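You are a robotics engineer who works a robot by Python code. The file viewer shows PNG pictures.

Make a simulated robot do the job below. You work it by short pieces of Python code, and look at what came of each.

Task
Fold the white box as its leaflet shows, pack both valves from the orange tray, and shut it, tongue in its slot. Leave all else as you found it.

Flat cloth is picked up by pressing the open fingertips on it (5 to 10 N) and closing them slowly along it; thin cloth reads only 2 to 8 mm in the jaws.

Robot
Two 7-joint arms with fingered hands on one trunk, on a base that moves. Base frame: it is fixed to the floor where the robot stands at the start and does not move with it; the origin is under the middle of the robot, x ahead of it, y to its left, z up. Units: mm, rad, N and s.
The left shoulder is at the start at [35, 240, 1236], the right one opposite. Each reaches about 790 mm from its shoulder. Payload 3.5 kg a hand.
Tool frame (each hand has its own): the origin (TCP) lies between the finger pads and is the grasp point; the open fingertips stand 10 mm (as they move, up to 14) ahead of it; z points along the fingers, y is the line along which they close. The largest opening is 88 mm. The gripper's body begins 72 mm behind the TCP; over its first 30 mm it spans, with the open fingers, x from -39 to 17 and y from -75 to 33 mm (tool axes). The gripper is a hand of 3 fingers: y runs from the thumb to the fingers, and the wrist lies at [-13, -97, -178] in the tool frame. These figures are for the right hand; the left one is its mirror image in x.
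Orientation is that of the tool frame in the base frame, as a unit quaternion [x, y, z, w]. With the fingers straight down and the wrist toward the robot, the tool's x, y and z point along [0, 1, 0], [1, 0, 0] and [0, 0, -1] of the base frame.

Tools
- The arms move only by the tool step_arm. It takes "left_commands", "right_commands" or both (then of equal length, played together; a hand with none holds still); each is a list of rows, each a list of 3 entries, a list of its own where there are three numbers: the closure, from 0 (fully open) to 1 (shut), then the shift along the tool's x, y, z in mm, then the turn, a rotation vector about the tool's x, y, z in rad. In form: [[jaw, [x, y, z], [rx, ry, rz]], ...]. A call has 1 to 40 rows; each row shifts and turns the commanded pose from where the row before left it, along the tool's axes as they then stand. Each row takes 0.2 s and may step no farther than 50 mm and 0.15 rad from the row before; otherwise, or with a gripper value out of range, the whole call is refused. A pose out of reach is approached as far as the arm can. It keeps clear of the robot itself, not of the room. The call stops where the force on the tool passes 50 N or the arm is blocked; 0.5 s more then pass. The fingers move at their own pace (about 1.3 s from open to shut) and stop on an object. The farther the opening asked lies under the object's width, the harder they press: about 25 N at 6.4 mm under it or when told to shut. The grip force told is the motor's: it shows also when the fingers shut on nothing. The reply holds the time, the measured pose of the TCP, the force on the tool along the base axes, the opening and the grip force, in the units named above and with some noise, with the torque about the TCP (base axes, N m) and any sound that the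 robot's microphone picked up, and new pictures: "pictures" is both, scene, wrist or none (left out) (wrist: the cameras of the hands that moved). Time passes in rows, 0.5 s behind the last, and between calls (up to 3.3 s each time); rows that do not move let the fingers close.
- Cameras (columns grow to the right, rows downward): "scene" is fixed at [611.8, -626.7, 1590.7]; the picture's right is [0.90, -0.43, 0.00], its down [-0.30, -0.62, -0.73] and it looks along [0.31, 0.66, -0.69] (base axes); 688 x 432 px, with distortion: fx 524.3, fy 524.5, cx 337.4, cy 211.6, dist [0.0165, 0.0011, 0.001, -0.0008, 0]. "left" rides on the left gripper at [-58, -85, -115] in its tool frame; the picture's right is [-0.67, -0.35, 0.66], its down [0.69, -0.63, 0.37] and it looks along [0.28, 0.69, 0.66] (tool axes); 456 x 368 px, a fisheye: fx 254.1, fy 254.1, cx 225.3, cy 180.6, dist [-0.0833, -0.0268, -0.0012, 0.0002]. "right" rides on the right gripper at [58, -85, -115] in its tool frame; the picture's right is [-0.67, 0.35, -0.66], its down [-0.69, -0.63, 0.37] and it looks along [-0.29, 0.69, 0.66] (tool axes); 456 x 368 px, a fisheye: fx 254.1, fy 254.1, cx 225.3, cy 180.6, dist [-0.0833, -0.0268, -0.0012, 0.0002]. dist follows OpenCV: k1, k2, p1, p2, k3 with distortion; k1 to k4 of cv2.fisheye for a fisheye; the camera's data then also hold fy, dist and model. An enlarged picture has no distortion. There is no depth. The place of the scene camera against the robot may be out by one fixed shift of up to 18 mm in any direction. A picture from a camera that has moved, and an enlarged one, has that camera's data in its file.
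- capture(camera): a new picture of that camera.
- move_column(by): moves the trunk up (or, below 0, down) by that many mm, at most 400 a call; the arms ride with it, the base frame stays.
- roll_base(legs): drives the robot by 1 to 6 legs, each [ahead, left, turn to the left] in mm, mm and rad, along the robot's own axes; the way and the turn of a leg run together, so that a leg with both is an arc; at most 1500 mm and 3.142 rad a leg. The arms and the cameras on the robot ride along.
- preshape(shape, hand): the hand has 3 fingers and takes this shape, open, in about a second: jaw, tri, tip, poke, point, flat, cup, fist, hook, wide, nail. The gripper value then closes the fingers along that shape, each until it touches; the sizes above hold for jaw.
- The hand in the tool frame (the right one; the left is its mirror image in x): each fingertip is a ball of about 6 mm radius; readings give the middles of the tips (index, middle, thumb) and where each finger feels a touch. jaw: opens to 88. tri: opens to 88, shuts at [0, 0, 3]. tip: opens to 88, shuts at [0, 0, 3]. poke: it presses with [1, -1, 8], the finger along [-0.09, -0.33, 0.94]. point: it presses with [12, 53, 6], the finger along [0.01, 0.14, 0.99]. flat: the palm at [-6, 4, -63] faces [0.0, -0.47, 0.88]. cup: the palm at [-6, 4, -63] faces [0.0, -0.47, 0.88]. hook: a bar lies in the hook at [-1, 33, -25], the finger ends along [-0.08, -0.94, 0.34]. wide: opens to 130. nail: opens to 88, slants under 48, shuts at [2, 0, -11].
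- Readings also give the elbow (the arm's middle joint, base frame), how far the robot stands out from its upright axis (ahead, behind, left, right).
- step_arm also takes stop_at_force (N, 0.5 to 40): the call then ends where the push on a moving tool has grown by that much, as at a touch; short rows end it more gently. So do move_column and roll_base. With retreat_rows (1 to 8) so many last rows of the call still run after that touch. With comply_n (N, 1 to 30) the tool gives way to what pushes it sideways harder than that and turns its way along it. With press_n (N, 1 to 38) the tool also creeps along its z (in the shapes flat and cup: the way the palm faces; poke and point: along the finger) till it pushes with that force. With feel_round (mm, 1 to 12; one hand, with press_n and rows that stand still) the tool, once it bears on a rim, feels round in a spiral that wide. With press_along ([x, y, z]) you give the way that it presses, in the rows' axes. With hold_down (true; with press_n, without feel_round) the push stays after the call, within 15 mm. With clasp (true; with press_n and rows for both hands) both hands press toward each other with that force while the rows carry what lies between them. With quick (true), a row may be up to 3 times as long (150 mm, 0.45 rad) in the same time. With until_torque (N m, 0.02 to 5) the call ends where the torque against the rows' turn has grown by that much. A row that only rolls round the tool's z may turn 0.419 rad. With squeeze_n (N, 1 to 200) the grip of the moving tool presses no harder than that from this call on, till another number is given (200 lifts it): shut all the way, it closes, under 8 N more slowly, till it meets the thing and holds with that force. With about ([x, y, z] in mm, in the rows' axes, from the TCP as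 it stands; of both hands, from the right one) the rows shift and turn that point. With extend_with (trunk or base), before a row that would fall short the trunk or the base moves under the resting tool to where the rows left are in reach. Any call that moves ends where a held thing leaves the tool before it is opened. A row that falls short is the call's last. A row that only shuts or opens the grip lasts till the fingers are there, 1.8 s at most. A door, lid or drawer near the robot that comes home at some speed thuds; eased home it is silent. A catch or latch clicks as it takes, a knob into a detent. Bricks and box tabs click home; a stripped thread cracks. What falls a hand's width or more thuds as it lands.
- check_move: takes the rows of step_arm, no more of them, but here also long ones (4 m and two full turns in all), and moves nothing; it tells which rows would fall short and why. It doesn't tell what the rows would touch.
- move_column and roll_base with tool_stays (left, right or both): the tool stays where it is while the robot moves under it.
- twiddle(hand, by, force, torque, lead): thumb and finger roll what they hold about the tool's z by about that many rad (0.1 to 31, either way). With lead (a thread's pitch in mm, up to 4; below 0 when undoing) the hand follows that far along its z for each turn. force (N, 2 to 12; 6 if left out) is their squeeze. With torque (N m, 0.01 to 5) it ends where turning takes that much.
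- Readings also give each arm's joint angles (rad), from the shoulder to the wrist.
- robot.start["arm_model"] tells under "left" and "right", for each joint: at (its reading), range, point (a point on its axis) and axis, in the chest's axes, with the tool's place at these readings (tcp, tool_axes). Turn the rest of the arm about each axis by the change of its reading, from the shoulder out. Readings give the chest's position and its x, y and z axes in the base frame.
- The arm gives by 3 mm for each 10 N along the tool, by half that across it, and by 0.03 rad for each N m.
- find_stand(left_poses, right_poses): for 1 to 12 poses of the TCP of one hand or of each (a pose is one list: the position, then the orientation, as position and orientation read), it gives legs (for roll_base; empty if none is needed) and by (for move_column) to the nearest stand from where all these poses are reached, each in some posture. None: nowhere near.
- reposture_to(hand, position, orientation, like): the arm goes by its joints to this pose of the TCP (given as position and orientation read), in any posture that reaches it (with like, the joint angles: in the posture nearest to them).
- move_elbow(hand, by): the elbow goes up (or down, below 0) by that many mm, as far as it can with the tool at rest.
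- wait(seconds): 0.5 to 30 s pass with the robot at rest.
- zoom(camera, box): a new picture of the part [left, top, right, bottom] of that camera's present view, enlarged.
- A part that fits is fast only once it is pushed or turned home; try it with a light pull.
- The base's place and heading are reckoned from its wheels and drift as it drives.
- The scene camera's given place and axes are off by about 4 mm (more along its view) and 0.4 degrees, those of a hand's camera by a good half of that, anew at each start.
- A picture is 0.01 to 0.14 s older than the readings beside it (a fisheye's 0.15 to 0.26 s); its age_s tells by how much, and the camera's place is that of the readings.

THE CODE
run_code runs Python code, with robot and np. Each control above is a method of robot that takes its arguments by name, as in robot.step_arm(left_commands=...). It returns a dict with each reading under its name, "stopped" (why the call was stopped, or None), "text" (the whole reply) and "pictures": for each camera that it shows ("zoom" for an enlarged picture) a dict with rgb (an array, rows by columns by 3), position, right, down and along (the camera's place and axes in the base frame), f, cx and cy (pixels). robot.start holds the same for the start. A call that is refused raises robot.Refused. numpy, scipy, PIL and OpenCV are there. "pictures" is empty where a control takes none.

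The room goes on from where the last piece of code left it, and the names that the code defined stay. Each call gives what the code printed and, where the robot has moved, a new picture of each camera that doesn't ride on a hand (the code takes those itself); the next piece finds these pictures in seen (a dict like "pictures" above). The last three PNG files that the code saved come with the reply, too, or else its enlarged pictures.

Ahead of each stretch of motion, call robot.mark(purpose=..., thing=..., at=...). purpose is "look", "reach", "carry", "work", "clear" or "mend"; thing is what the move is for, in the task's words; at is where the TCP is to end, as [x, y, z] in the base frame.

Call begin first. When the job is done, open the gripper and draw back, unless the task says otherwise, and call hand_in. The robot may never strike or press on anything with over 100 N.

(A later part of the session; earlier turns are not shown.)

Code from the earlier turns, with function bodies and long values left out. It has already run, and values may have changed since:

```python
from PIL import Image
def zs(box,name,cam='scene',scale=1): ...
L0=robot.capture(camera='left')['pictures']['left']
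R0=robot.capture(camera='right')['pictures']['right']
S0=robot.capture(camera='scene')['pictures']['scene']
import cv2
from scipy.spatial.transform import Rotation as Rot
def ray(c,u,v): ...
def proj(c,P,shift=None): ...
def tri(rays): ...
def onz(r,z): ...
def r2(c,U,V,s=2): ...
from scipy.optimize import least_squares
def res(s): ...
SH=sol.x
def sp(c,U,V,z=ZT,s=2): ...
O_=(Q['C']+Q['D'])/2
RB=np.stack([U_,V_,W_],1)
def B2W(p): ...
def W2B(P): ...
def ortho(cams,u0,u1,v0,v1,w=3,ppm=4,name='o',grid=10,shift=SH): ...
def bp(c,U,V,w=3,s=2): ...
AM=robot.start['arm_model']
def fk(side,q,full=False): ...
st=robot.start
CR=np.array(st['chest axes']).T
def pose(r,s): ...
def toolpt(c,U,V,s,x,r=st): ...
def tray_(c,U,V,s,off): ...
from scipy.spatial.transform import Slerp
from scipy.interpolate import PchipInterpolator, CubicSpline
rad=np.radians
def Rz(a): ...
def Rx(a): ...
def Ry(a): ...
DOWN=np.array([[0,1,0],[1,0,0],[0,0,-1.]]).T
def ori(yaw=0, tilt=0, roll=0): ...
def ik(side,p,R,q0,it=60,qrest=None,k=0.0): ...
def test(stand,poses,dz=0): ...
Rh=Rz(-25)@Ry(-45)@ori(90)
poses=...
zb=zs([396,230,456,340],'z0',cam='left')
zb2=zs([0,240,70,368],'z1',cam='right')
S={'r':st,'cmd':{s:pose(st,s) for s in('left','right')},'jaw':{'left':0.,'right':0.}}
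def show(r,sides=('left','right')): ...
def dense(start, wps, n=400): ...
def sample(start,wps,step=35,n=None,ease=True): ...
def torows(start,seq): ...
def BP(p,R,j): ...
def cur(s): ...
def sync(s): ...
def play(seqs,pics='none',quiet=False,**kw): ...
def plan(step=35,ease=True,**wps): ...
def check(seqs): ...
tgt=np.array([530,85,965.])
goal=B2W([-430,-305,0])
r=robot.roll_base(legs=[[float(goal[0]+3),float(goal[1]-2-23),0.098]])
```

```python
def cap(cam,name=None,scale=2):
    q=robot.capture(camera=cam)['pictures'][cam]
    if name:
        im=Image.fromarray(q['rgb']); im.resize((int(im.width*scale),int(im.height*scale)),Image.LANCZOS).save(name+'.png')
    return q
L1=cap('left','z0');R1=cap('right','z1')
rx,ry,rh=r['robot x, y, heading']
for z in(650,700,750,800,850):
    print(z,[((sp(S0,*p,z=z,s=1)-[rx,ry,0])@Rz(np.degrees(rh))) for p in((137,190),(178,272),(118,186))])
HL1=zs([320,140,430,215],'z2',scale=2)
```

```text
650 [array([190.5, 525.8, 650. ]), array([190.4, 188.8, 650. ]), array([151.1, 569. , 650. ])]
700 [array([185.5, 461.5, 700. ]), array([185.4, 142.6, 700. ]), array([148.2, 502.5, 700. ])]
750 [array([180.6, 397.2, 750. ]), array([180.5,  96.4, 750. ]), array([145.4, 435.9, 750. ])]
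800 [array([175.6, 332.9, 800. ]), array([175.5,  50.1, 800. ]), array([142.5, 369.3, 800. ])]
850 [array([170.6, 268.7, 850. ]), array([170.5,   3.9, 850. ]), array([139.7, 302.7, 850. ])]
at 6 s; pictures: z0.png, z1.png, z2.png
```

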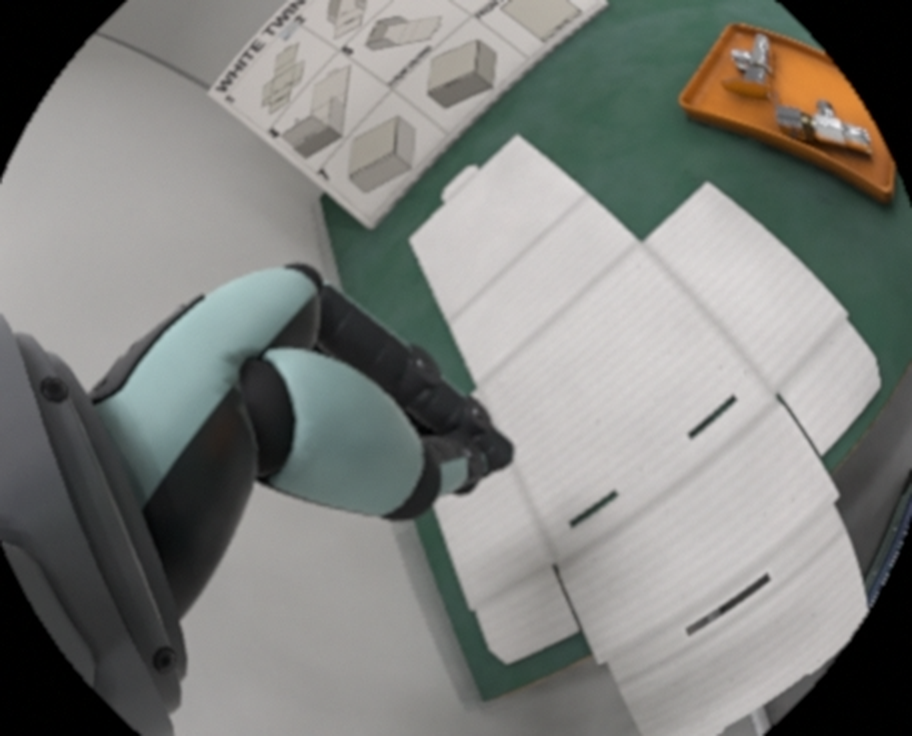

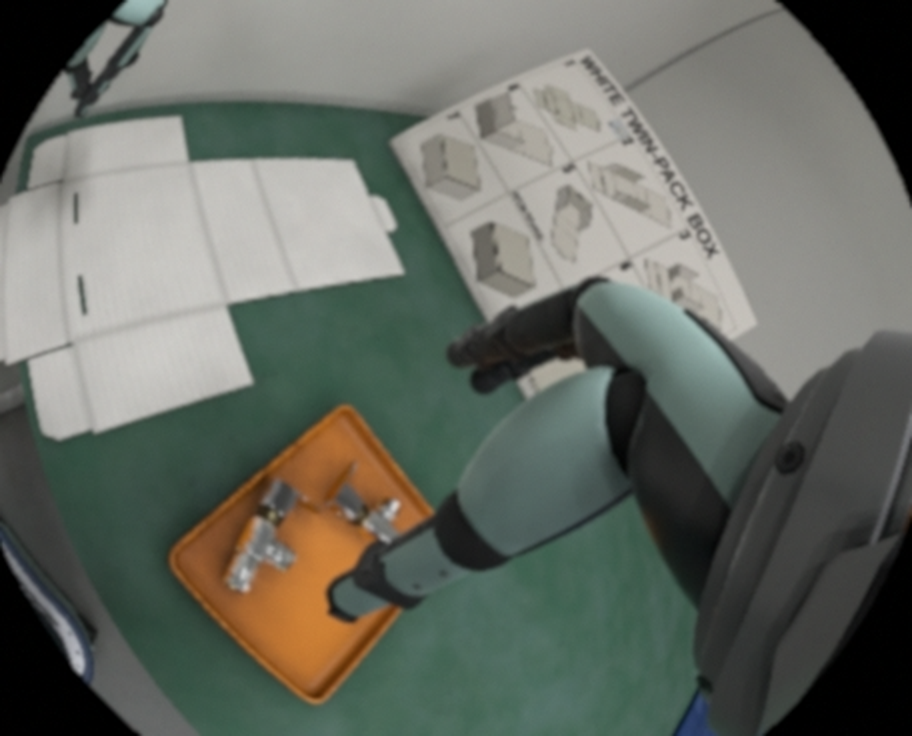

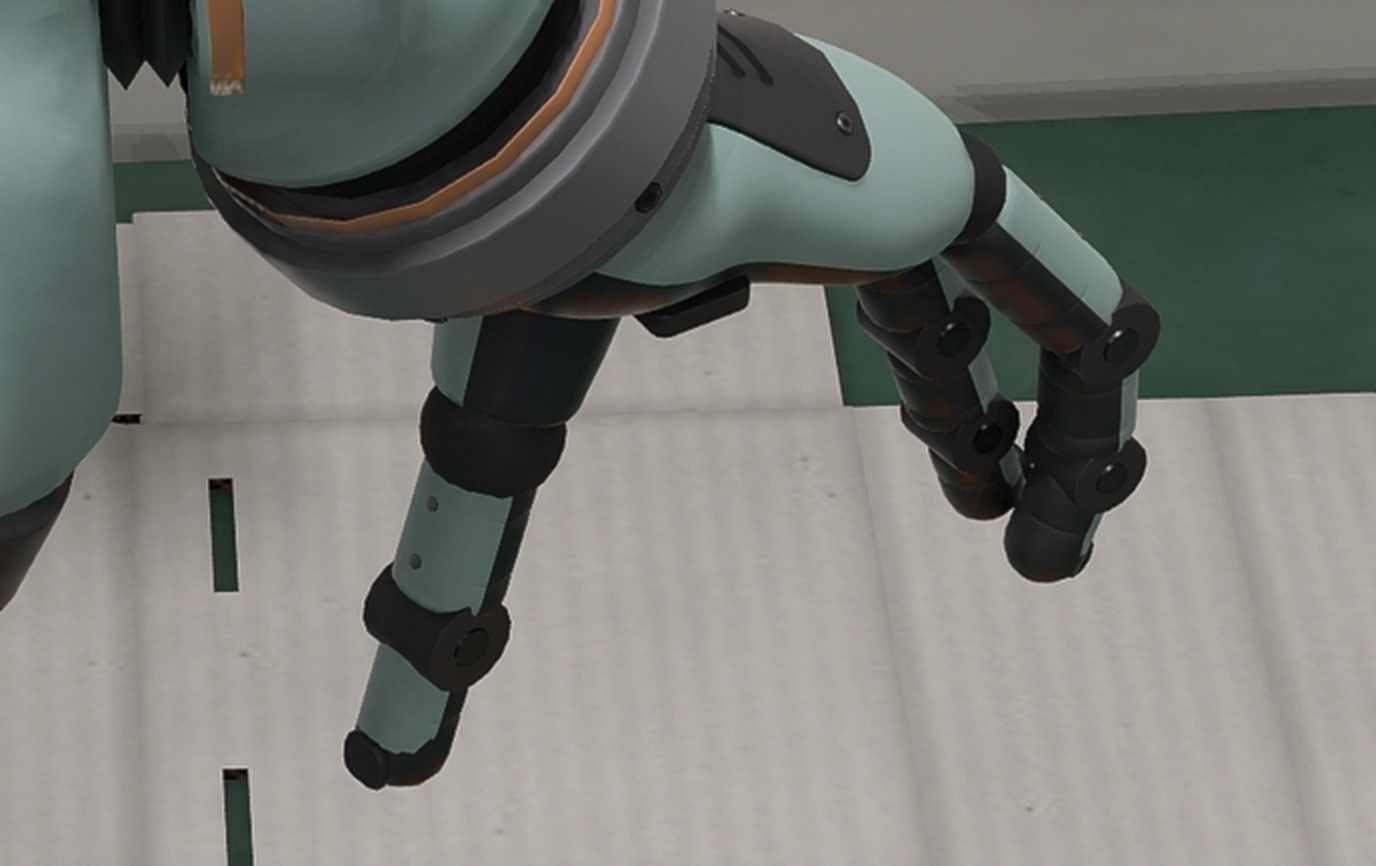

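```python
def Hm(R=np.eye(3),p=(0,0,0)):
    T=np.eye(4);T[:3,:3]=R;T[:3,3]=p;return T
def hinge(pt,ax,deg):
    R=Rot.from_rotvec(np.array(ax,float)*rad(deg)).as_matrix();pt=np.array(pt,float);return Hm(R,pt-R@pt)
HW=1.5
def panels(b):
    # b: dict with u,v,yaw and fold angles; returns name -> (T, list of outlines in the flat blank)
    g=lambda k:b.get(k,0.)
    T0=Hm(Rz(g('yaw'))@Ry(g('pitch')),(g('u'),g('v'),g('w')))
    rect=lambda u0,u1,v0,v1:[(u0,v0),(u1,v0),(u1,v1),(u0,v1)]
    o={}
    o['base']=(T0,[rect(-3,141.5,-76.5,76.5),rect(13,17.4,25.3,59),rect(13,17.4,-59,-25.3)])
    for n,sg in(('L',1),('R',-1)):
        T=T0@hinge((0,76.5*sg,HW),(sg,0,0),g('s'+n)); o['s'+n]=(T,[rect(0,139.7,76.5*sg,144.8*sg)])
        T2=T@hinge((0,0,HW),(0,1,0),g('e'+n)); o['e'+n]=(T2,[[(0,79.5*sg),(-45,79.8*sg),(-45,133.5*sg),(-31,141.5*sg),(0,141.5*sg)]])
    T=T0@hinge((-3,0,HW),(0,1,0),g('f')); o['f']=(T,[rect(-70.2,-3,-77.8,77.8)])
    T=T@hinge((-70.2,0,HW),(0,1,0),g('t')); o['t']=(T,[rect(-88,-70.2,-73,73),rect(-81.1,-75.5,-25.3,25.3)])
    T=T@hinge((-88,0,HW),(0,1,0),g('i')); o['i']=(T,[[(-88,73),(-152,70.2),(-152,58),(-155.3,56),(-155.3,28),(-152,26),(-152,-26),(-155.3,-28),(-155.3,-56),(-152,-58),(-152,-70.2),(-88,-73)]])
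    T=T0@hinge((141.5,0,HW),(0,-1,0),g('b')); o['b']=(T,[rect(141.5,213.3,-76.3,76.3)])
    T=T@hinge((213.3,0,HW),(0,-1,0),g('l')); o['l']=(T,[rect(213.3,347.2,-76.3,76.3)])
    T=T@hinge((347.2,0,HW),(0,-1,0),g('g')); o['g']=(T,[[(347.2,24),(359.2,24),(368,17),(368,-17),(359.2,-24),(347.2,-24)]])
    return o
def ppt(b,name,u,v,w=3):
    return (panels(b)[name][0]@np.array([u,v,w,1.]))[:3]
def shiftof(c): return SH if np.linalg.norm(np.array(c['position'])-[611.8,-626.7,1590.7])<30 else None
def overlay(c,b,name,scale=2,w=3,only=None):
    im=np.array(Image.fromarray(c['rgb']).resize((int(c['rgb'].shape[1]*scale),int(c['rgb'].shape[0]*scale)),Image.LANCZOS))
    for n,(T,ols) in panels(b).items():
        if only and n not in only: continue
        for ol in ols:
            ol=np.array(ol+[ol[0]],float)
            pts_=np.concatenate([np.linspace(ol[i],ol[i+1],8) for i in range(len(ol)-1)])
            P=B2W((np.c_[pts_,np.full(len(pts_),w),np.ones(len(pts_))]@T.T)[:,:3])
            if ((P-c['position'])@c['along']).min()<5: continue
            uv=(proj(c,P,shiftof(c))+.5)*scale-.5
            cv2.polylines(im,[np.round(uv*16).astype(np.int32)],False,(255,0,0),1,cv2.LINE_AA,4)
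    Image.fromarray(im).save(name+'.png')
BX={}
ZL1=zs([200,60,440,330],'z0',cam='left'); ZR1=zs([0,40,210,230],'z1',cam='right')
overlay(ZL1,BX,'z0',2.5);overlay(ZR1,BX,'z1',2.5)
p,R=pose(r,'right'); print((proj(HL1,p+np.array(r['right_fingertips'])@R.T,SH)+.5)*2)
```

```text
[[ 987.8  413.8]
 [1046.4  469. ]
 [ 405.2  675.9]]
at 6 s; pictures: z0.png, z1.png
```

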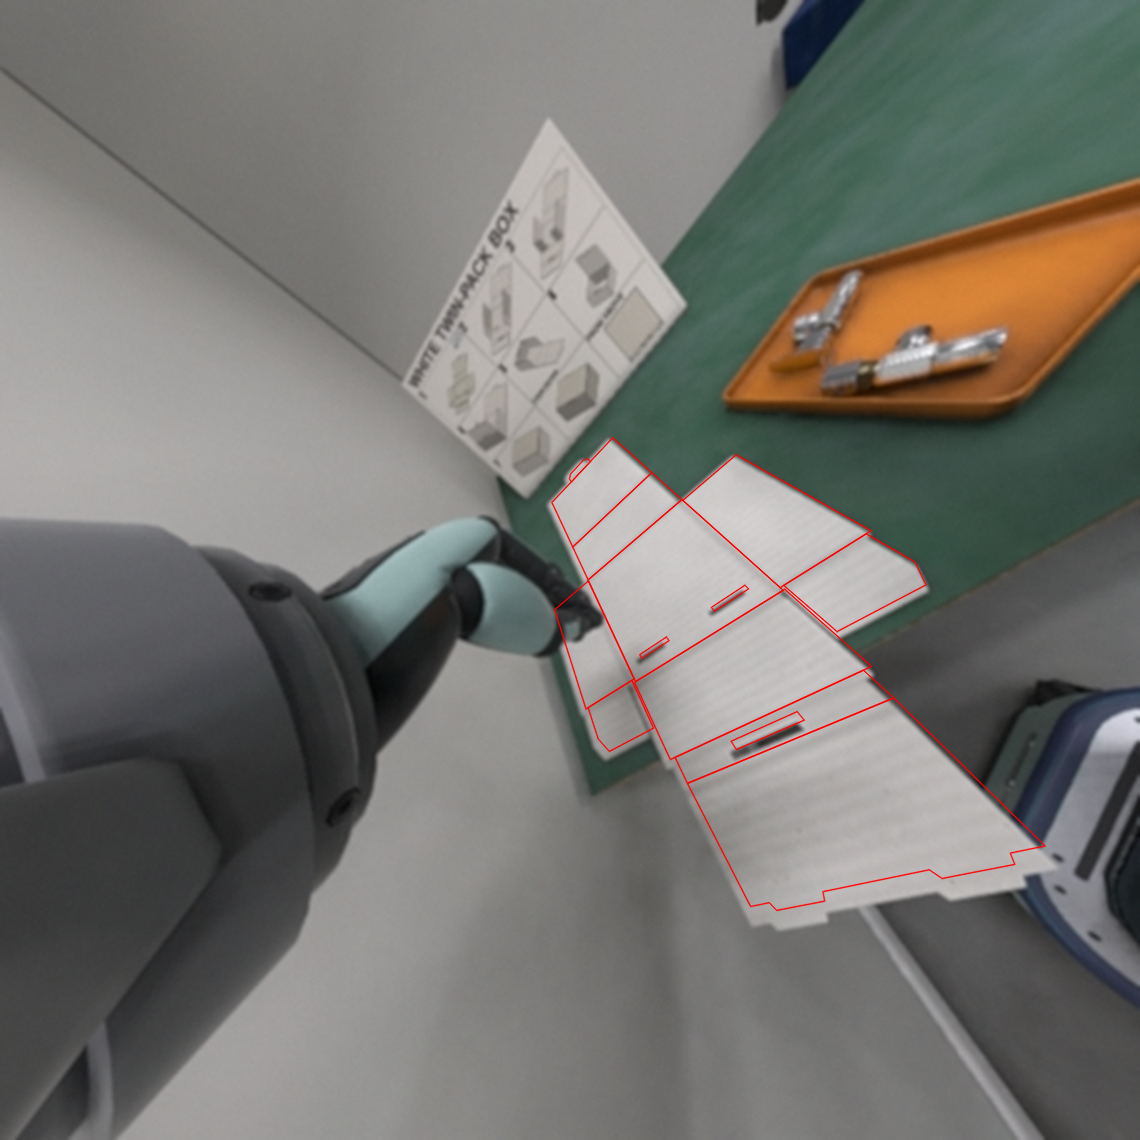

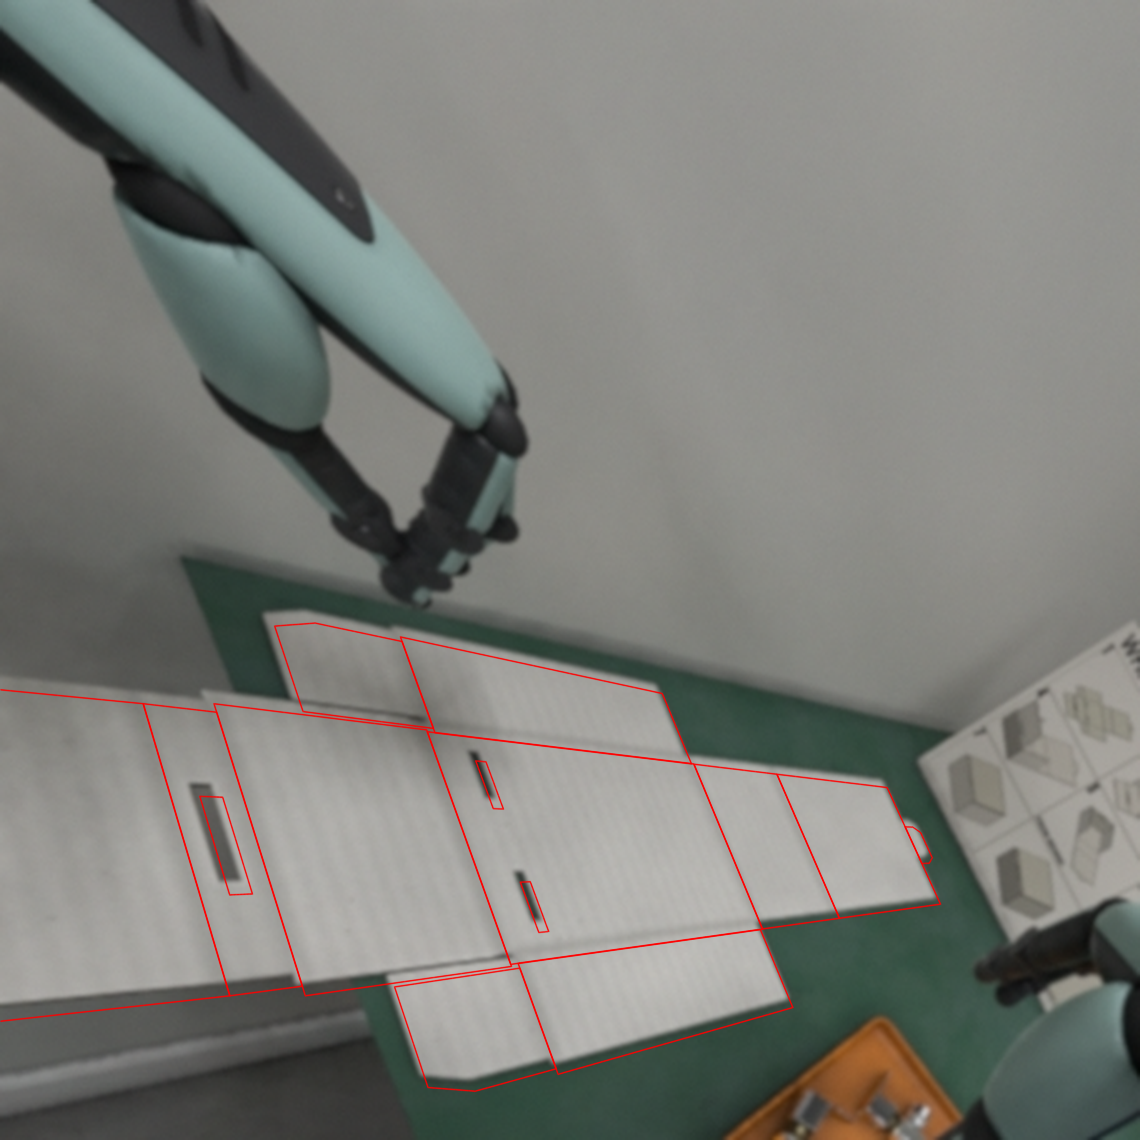

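```python
def fitbox(obs,b0,free,verbose=True):
    # obs: (cam,scale,U,V,panel,u,v,w)
    def f(x):
        b=dict(b0);b.update(zip(free,x));pn=panels(b);out=[]
        for c,s,U,V,n,u,v,w in obs:
            o,d=r2(c,U,V,s)
            if shiftof(c) is not None:o=o+SH
            q=B2W((pn[n][0]@np.array([u,v,w,1.]))[:3])-o
            out+=list(q-d*(q@d))
        return np.array(out)
    so=least_squares(f,[b0.get(k,0.) for k in free]);b=dict(b0);b.update(zip(free,map(float,so.x)))
    if verbose: print({k:round(v,2) for k,v in b.items()},'res',np.linalg.norm(so.fun.reshape(-1,3),axis=1).round(1))
    return b
obsL=[(ZL1,2.5,*a,'base',*b,3) for a,b in [((728,601),(15.2,-42.1)),((653,651),(15.2,42.1)),((767,741),(-78.3,0)),((750,925),(-152,70.2)),((1059,867),(-152,-70.2)),((734,455),(139.7,-144.8)),((610,436),(347.2,-76.3)),((549,503),(347.2,76.3)),((929,591),(-45,-133.5)),((875,674),(-70.2,-77.8)),((604,759),(-45,133.5))]]
obsR=[(ZR1,2.5,*a,'base',*b,3) for a,b in [((528,896),(15.2,-42.1)),((483,775),(15.2,42.1)),((215,832),(-78.3,0)),((202,691),(-70.2,77.8)),((295,984),(-70.2,-77.8)),((790,998),(139.7,-144.8)),((657,685),(139.7,144.8)),((883,780),(347.2,76.3)),((937,899),(347.2,-76.3)),((263,614),(-45,133.5)),((419,1074),(-45,-133.5))]]
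fitbox(obsL,{},['u','v','w','yaw']);fitbox(obsR,{},['u','v','w','yaw']);b1=fitbox(obsL+obsR,{},['u','v','w','yaw'])
```

```text
{'u': -4.8, 'v': 2.69, 'w': 6.16, 'yaw': 0.0} res [0.7 2.2 1.  0.4 0.4 1.1 1.5 0.8 1.5 0.1 1.1]
{'u': -1.4, 'v': 6.2, 'w': 0.9, 'yaw': 0.21} res [0.3 0.4 0.1 0.4 0.4 1.4 0.4 1.  1.6 0.6 1. ]
{'u': -3.26, 'v': 3.43, 'w': 4.59, 'yaw': 0.11} res [1.3 2.6 2.4 2.2 1.8 0.6 3.  0.7 1.6 1.7 2.  1.9 1.7 2.3 2.  2.3 3.  0.8 2.5 2.3 1.8 3.4]
at 6 s; pictures: none, as the robot has not moved
```

```python
dO=RB@np.array([-3.5,3.5,4.]); O_=O_+dO; SH=SH+dO
def sp(c,U,V,z,s=2):
    o,d=r2(c,U,V,s); sh=shiftof(c); return onz((o+(sh if sh is not None else 0),d),z)
def bp(c,U,V,w=3,s=2): return W2B(sp(c,U,V,O_[2]+w,s))
def seg(a,b,r0,r1=None,d=6):
    a=np.array(a,float);b=np.array(b,float);n=max(2,int(np.linalg.norm(b-a)/d)+1);r1=r0 if r1 is None else r1
    return np.c_[np.linspace(a,b,n),np.linspace(r0,r1,n)]
def fingers(shape,j):
    mix=lambda a,b:np.array(a,float)*(1-j)+np.array(b,float)*j
    iM=(10,24,-65);mM=(-8,27,-66);tC=(8,-24,-80)
    if shape=='jaw':
        I=[iM,mix((8.3,36,-29),(8,20,-27)),mix((6.5,43.4,-8.6),(6,11,-7)),mix((5,49,2),(5,3,3))]
        M=[mM,mix((-8.6,52.7,-33.4),(-8.6,30,-25)),mix((-8.7,54,-8.5),(-9,13,-6)),mix((-8.8,49.8,2.6),(-9,3,3))]
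        T=[tC,mix((5,-36,-42),(5,-31,-39)),mix((2.3,-45.7,-13.5),(2,-15,-10)),mix((0,-50,1.2),(0,-3,2))]
    elif shape=='point':
        I=[iM,(11,45,-33),(11.5,50,-12),(12,52,0)];M=[mM,(-8,5,-31),(-8,-14,-46),(-8,-10,-57)];T=[tC,(12,-28,-40),(10,-8,-20),(0,4,-18)]
    elif shape=='hook':
        I=[iM,(9,50,-38),(8,45,-16),(7,34,-12)];M=[mM,(-8,54,-35),(-8,46,-12),(-9,34,-9)];T=[tC,(30,-28,-50),(38,-10,-30),(41,2,-22)]
    return I,M,T
def handsph(side,shape,j):
    I,M,T=fingers(shape,j); out={}
    for n,Fg in(('index',I),('middle',M)): out[n]=np.r_[seg(Fg[0],Fg[1],8.5,8),seg(Fg[1],Fg[2],7.5,7),seg(Fg[2],Fg[3],7,6)]
    out['thumb']=np.r_[seg(T[0],T[1],14,11),seg(T[1],T[2],9,8),seg(T[2],T[3],8,6.3)]
    out['palm']=np.r_[seg((5,-38,-105),(8,17,-69),14,10,9),seg((-27,-38,-105),(-10,20,-70),14,10,9),seg((-11,-38,-105),(0,18,-70),14,10,9)]
    ax=np.array([0,.6,.8]);e2=np.array([0,.8,-.6]);a=np.linspace(0,2*np.pi,14,endpoint=False)
    ring=np.array([-13,-58,-126])+26*(np.outer(np.cos(a),[1,0,0])+np.outer(np.sin(a),e2))
    out['flange']=np.r_[np.c_[ring,np.full(14,15)],seg((-13,-70,-142),(-13,-97,-178),36,48,15)]
    out['cam']=np.r_[[[61,-92,-122,19]],seg((61,-92,-122),(20,-70,-135),7)]
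    if side=='left': out={k:v*[-1,1,1,1] for k,v in out.items()}
    return out
SHAPE={'left':'jaw','right':'jaw'}
def cloud(side,pz,shape=None):
    p,R,j=pz; pb=W2B(p);Rb=RB.T@R
    return {k:np.c_[pb+v[:,:3]@Rb.T,v[:,3]] for k,v in handsph(side,shape or SHAPE[side],j).items()}
def dbox(X,lo,hi):
    q=np.maximum(np.array(lo)-X[:,:3],X[:,:3]-np.array(hi)); return np.linalg.norm(np.maximum(q,0),axis=1)+np.minimum(q.max(1),0)-X[:,3]
def tf(X,T): 
    Ti=np.linalg.inv(T); return np.c_[X[:,:3]@Ti[:3,:3].T+Ti[:3,3],X[:,3]]
TTAB=Hm(Rz(2.0),(-58.6,0,0)); TTRAY=Hm(Rz(15.3),(16.6,-233.5,0)); TCOL=Hm(Rz(28.9),(-424,-310,0))
def obstacles(b):
    ob={'table':(TTAB,(0,-1000,-35),(900,166,0)),'wall':(TTAB,(-2000,170,-900),(900,400,900)),'tray':(TTRAY,(-5,-153,0),(198,5,18)),'column':(TCOL,(-160,-145,-800),(165,145,140))}
    if b is not None:
        for n,(T,ols) in panels(b).items():
            o=np.array(ols[0]); ob[n]=(T,(*o.min(0),0),(*o.max(0),3))
    return ob
def clear(side,pz,b=None,other=None,shape=None,lim=12,oshape=None):
    C=cloud(side,pz,shape); out=[]
    for on,(T,lo,hi) in obstacles(b).items():
        ds={k:dbox(tf(X,T),lo,hi).min() for k,X in C.items()}
        out+=[(d,f'{k}-{on}') for k,d in ds.items() if d<lim]
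    if other is not None:
        D=cloud('left' if side=='right' else 'right',other,oshape)
        best=min((np.min(np.linalg.norm(X[:,None,:3]-Y[None,:,:3],axis=2)-X[:,None,3]-Y[None,:,3]),f'{k}-o.{m}') for k,X in C.items() for m,Y in D.items())
        if best[0]<60: out.append(best)
    return ' '.join(f'{n}:{d:.0f}' for d,n in sorted(out))
def at(pt,off,R,j): return BP(np.array(pt,float)-R@np.array(off,float),R,j)
PT=(12,52,0)
b=dict(u=-100,v=-55)
holdL=BP((-30,-42,11),ori(3),1)
for a,tl,yw in((-3,48,65),(20,48,65),(45,45,68),(70,40,72),(90,35,75),(110,28,75),(130,20,75)):
    bb=dict(b,sR=max(a,0)); c=ppt(dict(b,sR=a),'sR',22,-133,-6)
    print(a,c,clear('right',at(c,PT,ori(yw,tl),0),bb,holdL,'point'),'|',clear('left',holdL,bb))
standby=at((-90,-245,25),PT,ori(65,48),0)
sq=plan(left=[BP((62,14,70),ori(3),1),BP((70,13,28),ori(3),1)],right=[BP((-20,-260,130),ori(45,20),0),standby])
for a,c in zip(sq['left'],sq['right']): print(clear('right',c,{},a),'|',clear('left',a,{}))
check(sq)
```

```text
-3 [ -78.  -187.5   -8.9] index-sR:-5 cam-column:-2 index-eR:10 | index-base:-1 middle-base:-1 thumb-base:-0 index-table:2 middle-table:2 thumb-table:3
20 [ -78.  -187.2   13.8] index-sR:-4 cam-column:-2 index-eR:11 | index-base:-1 middle-base:-1 thumb-base:-0 index-table:2 middle-table:2 thumb-table:3
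45 [ -78.  -176.8   36.1] index-sR:0 cam-column:6 | index-base:-1 middle-base:-1 thumb-base:-0 index-table:2 middle-table:2 thumb-table:3
70 [ -78.  -157.9   52. ] index-sR:0 | index-base:-1 middle-base:-1 thumb-base:-0 index-table:2 middle-table:2 thumb-table:3
90 [ -78. -139.   58.] index-sR:0 index-o.cam:57 | index-base:-1 middle-base:-1 thumb-base:-0 index-table:2 middle-table:2 thumb-table:3
110 [ -78.  -119.2   57.2] index-sR:-0 index-o.cam:43 | index-base:-1 middle-base:-1 thumb-base:-0 index-table:2 middle-table:2 thumb-table:3
130 [ -78.  -100.9   49.6] index-sR:0 index-o.cam:32 | index-base:-1 middle-base:-1 thumb-base:-0 index-table:2 middle-table:2 thumb-table:3
 | 
 | 
 | 
 | 
 | 
 | 
 | 
cam-column:-3 | 
cam-column:-4 | 
cam-column:4 | 
cam-column:9 | 
cam-column:11 | 
every row is in reach
left fingertips at the last pose, as now bent (base frame): [[1027.0, 132.0, 848.0], [1034.0, 145.0, 848.0], [1033.0, 137.0, 850.0]]
right fingertips at the last pose, as now bent (base frame): [[785.0, -43.0, 843.0], [796.0, -52.0, 843.0], [739.0, -91.0, 770.0]]
at 6 s; pictures: scene
```

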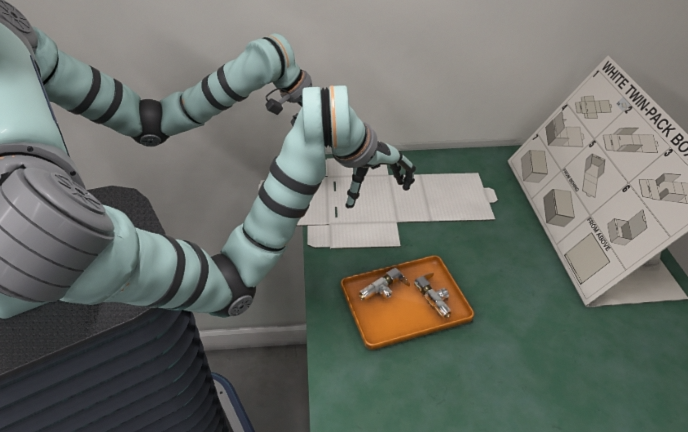

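```python
for a,tl,yw in((-5,38,74),(20,38,74),(45,38,74),(70,36,74),(90,33,75),(110,28,75),(130,20,75)):
    bb=dict(b,sR=max(a,0)); c=ppt(dict(b,sR=a),'sR',22,-138,-6)
    print(a,c,clear('right',at(c,PT,ori(yw,tl),0),bb,holdL,'point',lim=18))
standby=at((-82,-232,22),PT,ori(74,38),0)
sq=plan(left=[BP((62,14,70),ori(3),1),BP((70,13,28),ori(3),1)],right=[BP((-30,-255,150),ori(58,15),0),BP((-100,-270,50),ori(72,32),0),standby])
print([clear('right',c,{},a) for a,c in zip(sq['left'],sq['right'])])
robot.mark(purpose='reach',thing='white box',at=B2W([70,13,11]).tolist())
r=play(sq)
r=play({'left':sample(cur('left'),[BP((70,13,2),ori(3),1)],n=9,ease=False)},stop_at_force=3)
```

```text
-5 [ -78.  -192.1  -11.3] index-sR:-4 cam-column:14 index-eR:14 middle-table:16
20 [ -78.  -191.9   15.5] index-sR:-3 cam-column:13 index-eR:14
45 [ -78.  -180.3   39.7] index-sR:-0 cam-column:15 index-eR:16
70 [ -78.  -159.6   56.7] index-sR:-0 index-eR:16
90 [ -78. -139.   63.] index-sR:0 index-eR:17 index-o.cam:53
110 [ -78.  -117.5   61.9] index-sR:0 index-eR:17 index-o.cam:39
130 [-78.  -97.7  53.4] index-sR:-0 index-eR:17 index-o.cam:28
['', '', '', '', '', '', '', '', 'cam-column:2', 'cam-column:11', '', '', '']
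  off right [-2.4 -1.7 -0.8] 0.2
t 9.3 stopped: None
left tcp [68.8 11.8 28.8] F [ 0.1 -0.5 -0.6] T [-0.02, -0.02, 0.01] w 0.0 ff 25.5 elbow [-316.2   44.   217. ]
   tips [[66.7, 6.4, 27.1], [67.6, 21.5, 26.3], [69.7, 13.2, 28.2]] q [0.82, 0.22, -0.606, 1.121, 0.792, -1.162, 0.543]
right tcp [ -84.1 -276.4  -10.8] F [-0.1  0.3  0.1] T [-0.01, 0.03, -0.02] w 87.7 ff 0.1 elbow [-180.  -703.2  208.2]
   tips [[-77.8, -236.9, 18.2], [-64.8, -239.6, 17.8], [-94.9, -314.1, -43.1]] q [-0.047, 0.902, -0.871, 1.93, 1.031, 0.213, -0.618]
  > left joints allow a turn about the tool's z of: [0.873, -1.396]
  > right joints allow a turn about the tool's z of: [0.698, -2.443]
t 11.3 stopped: stopped in row 8 (left hand): the force on the tool changed by as much as was asked; the commanded pose now lies on the row's line, as far along as the tool got
left tcp [70.2 10.2 13.4] F [0.3 0.3 0.7] T [0.01, 0.03, 0.01] w 0.0 ff 24.7 elbow [-316.5   39.2  213.7]
   tips [[68.1, 4.8, 11.7], [69.0, 20.0, 10.9], [71.1, 11.6, 12.8]] q [0.819, 0.204, -0.618, 1.061, 0.77, -1.098, 0.513]
  > left joints allow a turn about the tool's z of: [0.873, -1.396]
  > stopped in row 8 (left hand): the force on the tool changed by as much as was asked; the commanded pose now lies on the row's line, as far along as the tool got
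at 11 s; pictures: scene
```

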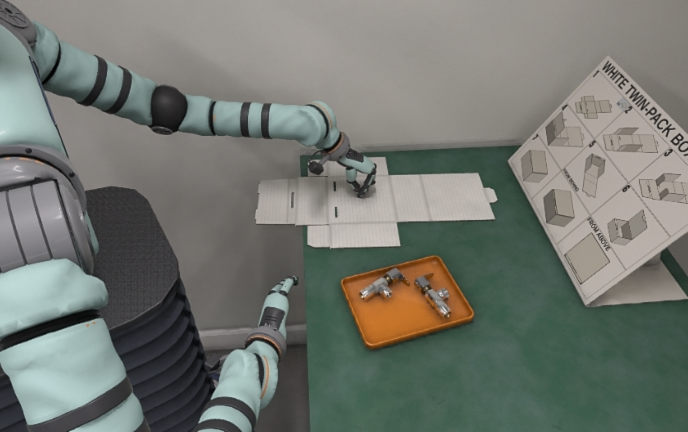

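```python
robot.mark(purpose='carry',thing='white box',at=B2W([-30,-44,12]).tolist())
p0,R0_,j=cur('left')
sq=[(p0,R0_,1)]*3+sample(cur('left'),[(p0+RB@np.array([-100,-54,0.]),R0_,1)],step=14)
r=play({'left':sq},press_n=10,hold_down=True)
Z=zs([200,130,480,300],'z0',scale=2); overlay(Z,dict(u=-100,v=-54),'z0')
```

```text
t 14.5 stopped: None
left tcp [-28.6 -43.3  11.3] F [ 3.   2.2 11.1] T [-0.01, 0.04, 0.0] w 0.0 ff 25.6 elbow [-403.9   32.9  155.6]
   tips [[-30.6, -48.7, 9.6], [-29.1, -33.7, 8.3], [-27.7, -41.9, 10.7]] q [0.49, 0.272, -0.646, 1.627, 0.651, -1.37, 0.752]
  > left_still pressing with: 10
  > left joints allow a turn about the tool's z of: [2.094, -0.873]
at 14 s; pictures: scene, z0.png
```

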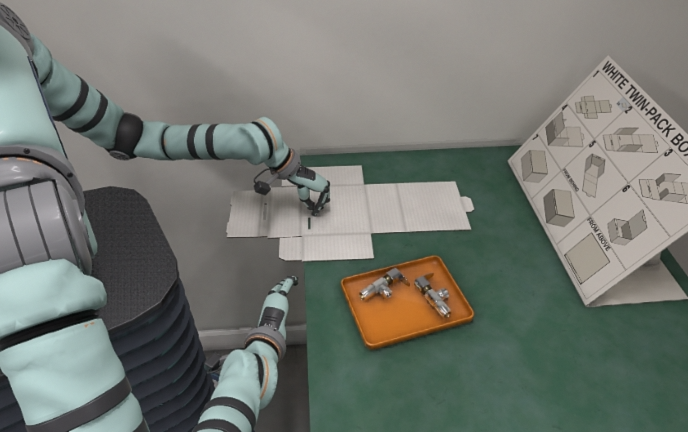

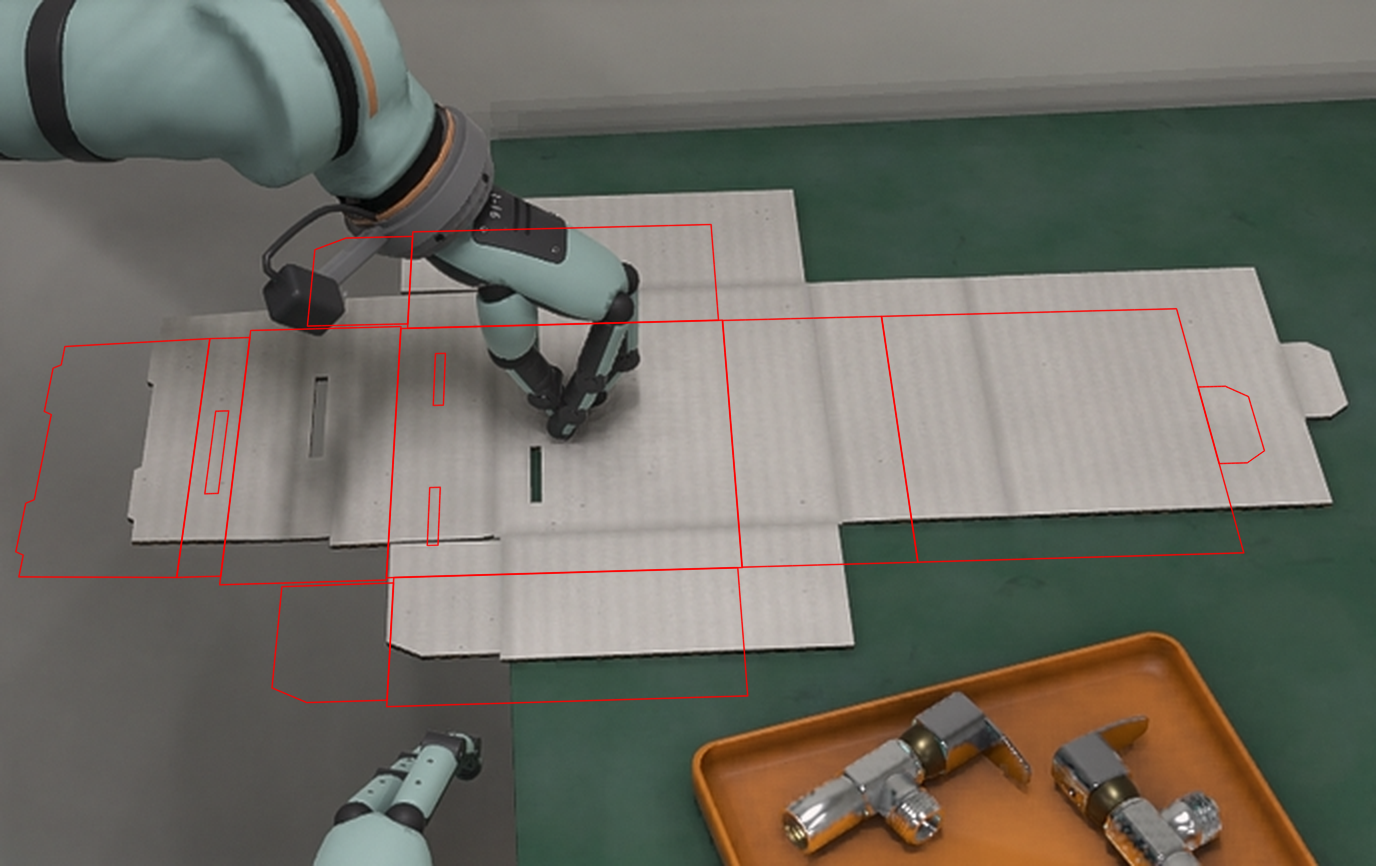

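```python
ob=[(Z,2,*a,'base',*b_,3) for a,b_ in [((535,474),(15.2,-42.1)),((319,417),(-78.3,0)),((853,643),(139.7,-144.8)),((500,657),(0,-144.8)),((793,190),(139.7,144.8)),((1254,268),(347.2,76.3)),((1331,501),(347.2,-76.3)),((132,540),(-152,-70.2))]]
BX=fitbox(ob,{},['u','v','yaw'])
Rl=ori(2,0.5,-5)
print('tips w',[(Rl@np.array(t))[2].round(1) for t in([-5.3,48.5,2.2],[8.9,50.3,2.9],[0.6,-50,1.1])])
pl=ppt(BX,'base',86,13,0); print(pl)
for a,tl,yw in((110,28,75),(130,20,75),(130,30,75)):
    bb=dict(b,sR=max(a,0)); c=ppt(dict(b,sR=a),'sR',22,-138,-6)
    print(a,c,clear('right',at(c,PT,ori(yw,tl),0),bb,BP((-14,-42,11),Rl,0),'point',lim=18))
```

```text
{'u': -58.02, 'v': -31.68, 'yaw': 0.82} res [0.4 1.2 1.  0.9 0.7 0.5 0.8 1.2]
tips w [np.float64(-1.3), np.float64(-3.2), np.float64(-1.6)]
[ 27.8 -17.5   0. ]
110 [ -78.  -117.5   61.9] index-sR:0 index-eR:17 index-o.cam:42
130 [-78.  -97.7  53.4] index-sR:-0 index-eR:17 index-o.cam:32
130 [-78.  -97.7  53.4] index-sR:0 index-eR:17 index-o.cam:39
at 14 s; pictures: none, as the robot has not moved
```

```python
Rl=ori(2,1.0,6)
robot.mark(purpose='mend',thing='white box',at=B2W([28,-17,12]).tolist())
sq=sample(cur('left'),[BP((-24,-41,24),ori(3),0.75),BP((15,-22,28),Rl,0.1),BP((28,-17,22),Rl,0),BP((28,-17,13.5),Rl,0)],n=10)
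r=play({'left':sq},quiet=True)
robot.mark(purpose='carry',thing='white box',at=B2W([-15,-42,12]).tolist())
p0,R0_,j=cur('left')
sq=[(p0,R0_,0)]*3+sample(cur('left'),[(p0+RB@np.array([-43,-25,0.]),R0_,0)],step=9)
r=play({'left':sq},press_n=10,hold_down=True)
Z=zs([200,130,480,300],'z0',scale=2); overlay(Z,dict(u=-100,v=-56,yaw=0.8),'z0')
```

```text
off left [-1.4 -1.5 -2.2] 0.5
t 19.6 stopped: None
left tcp [-14.3 -41.5  10.6] F [ 2.1  2.1 10.5] T [0.05, -0.28, -0.09] w 79.7 ff 0.0 elbow [-392.2   23.5  158.1]
   tips [[36.8, -44.2, 9.0], [36.6, -29.8, 9.7], [-63.7, -45.0, 7.8]] q [0.524, 0.234, -0.674, 1.574, 0.546, -1.375, 0.747]
  > left_still pressing with: 10
  > left_touch: [-, [6.1, 55.0, 8.7], [-3.1, -52.3, 6.8]]
  > left joints allow a turn about the tool's z of: [1.92, -0.698]
at 21 s; pictures: scene, z0.png
```

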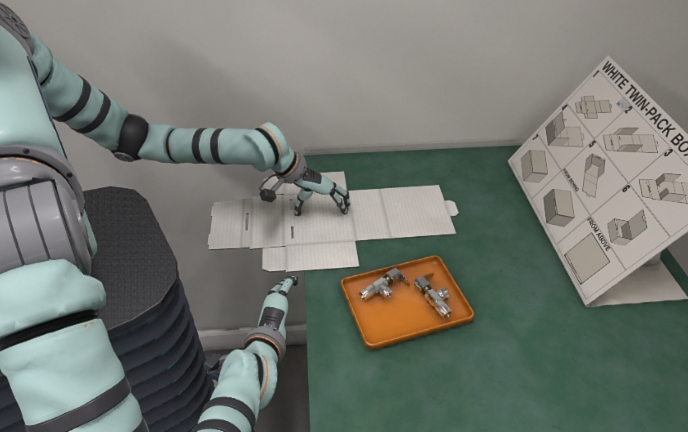

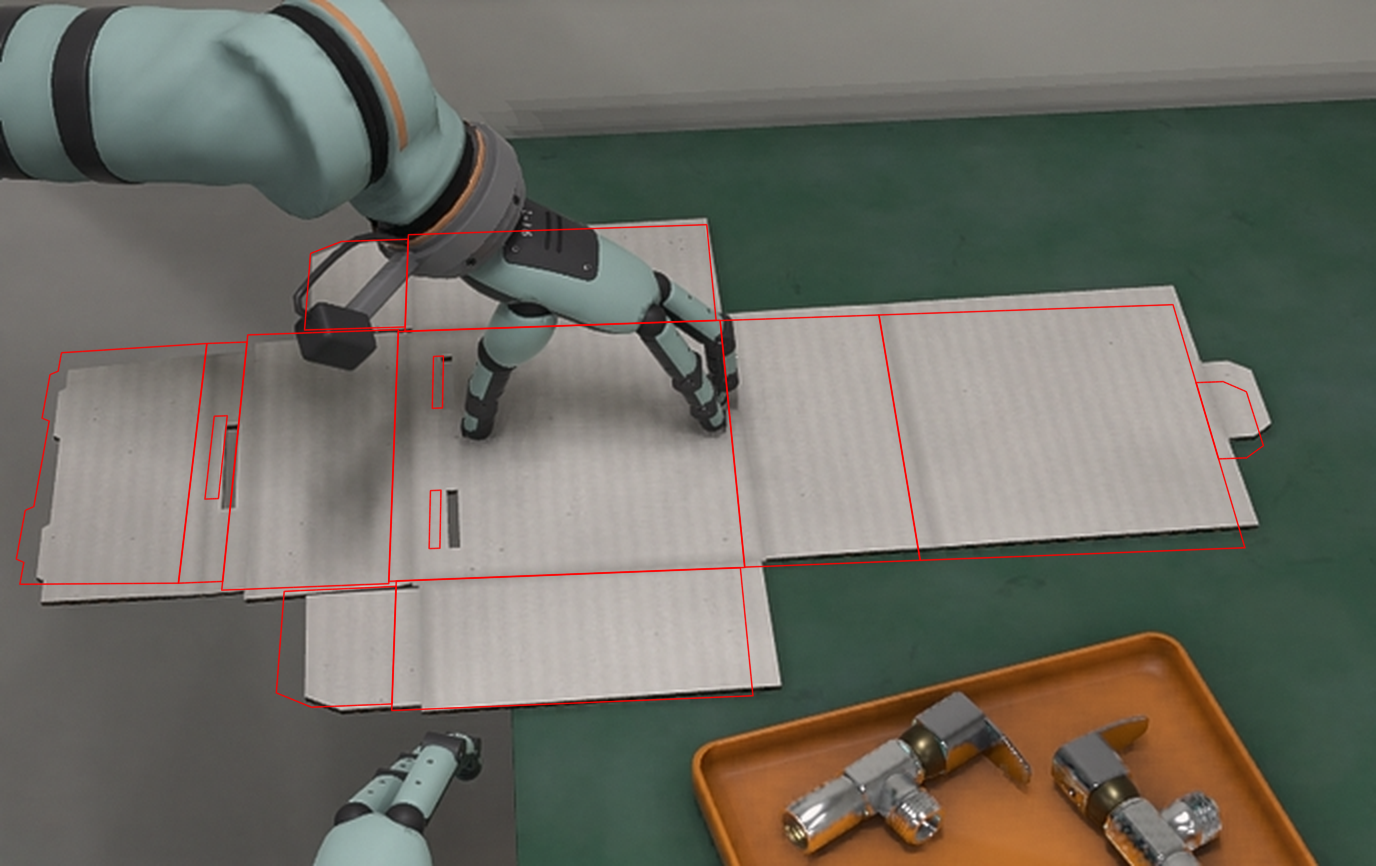

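```python
ob=[(Z,2,*a,'base',*b_,3) for a,b_ in [((453,518),(15.2,-42.1)),((230,466),(-78.3,0)),((780,685),(139.7,-144.8)),((422,709),(0,-144.8)),((707,219),(139.7,144.8)),((1173,286),(347.2,76.3)),((1257,523),(347.2,-76.3)),((42,600),(-152,-70.2))]]
BX=fitbox(ob,{},['u','v','yaw'])
robot.mark(purpose='reach',thing='right side wall of the white box',at=B2W([-80,-240,-45]).tolist())
r=robot.preshape(shape='point',hand='right'); S['r']=r; SHAPE['right']='point'; show(r); print(r['right_fingertips'])
Z=zs([235,235,345,345],'z0',scale=2)
R2=cap('right','z1')
p,R=pose(r,'right'); print((proj(Z,p+np.array(r['right_fingertips'])@R.T,SH)+.5)*2)
```

```text
{'u': -93.88, 'v': -57.52, 'yaw': 3.2} res [0.6 1.1 0.9 1.  0.8 0.3 0.9 1.5]
t 23.0 stopped: None
left tcp [-16.1 -42.6  11.5] F [ 0.3  0.8 11.3] T [0.06, -0.12, 0.0] w 75.8 ff 0.0 elbow [-393.8   24.8  157.4]
   tips [[35.0, -45.3, 9.7], [32.4, -31.6, 9.2], [-62.9, -46.7, 10.3]] q [0.52, 0.232, -0.674, 1.58, 0.548, -1.384, 0.752]
right tcp [ -85.2 -275.3  -10.2] F [ 0.7 -0.1 -0.2] T [0.01, 0.05, 0.01] w 0.1 ff 0.0 elbow [-179.  -703.8  210.2]
   tips [[-84.1, -233.7, 19.0], [-86.8, -308.7, 22.4], [-98.8, -263.0, 24.7]] q [-0.04, 0.899, -0.874, 1.925, 1.031, 0.213, -0.614]
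  > left_still pressing with: 10
  > left_touch: [-, [6.3, 52.2, 9.3], [-4.0, -51.3, 6.4]]
[[10.5, 49.8, 1.8], [-7.6, -5.6, -45.7], [16.6, 27.9, -22.5]]
[[655.5 348.7]
 [631.2 607.3]
 [584.4 435.6]]
at 25 s; pictures: scene, z0.png, z1.png
```

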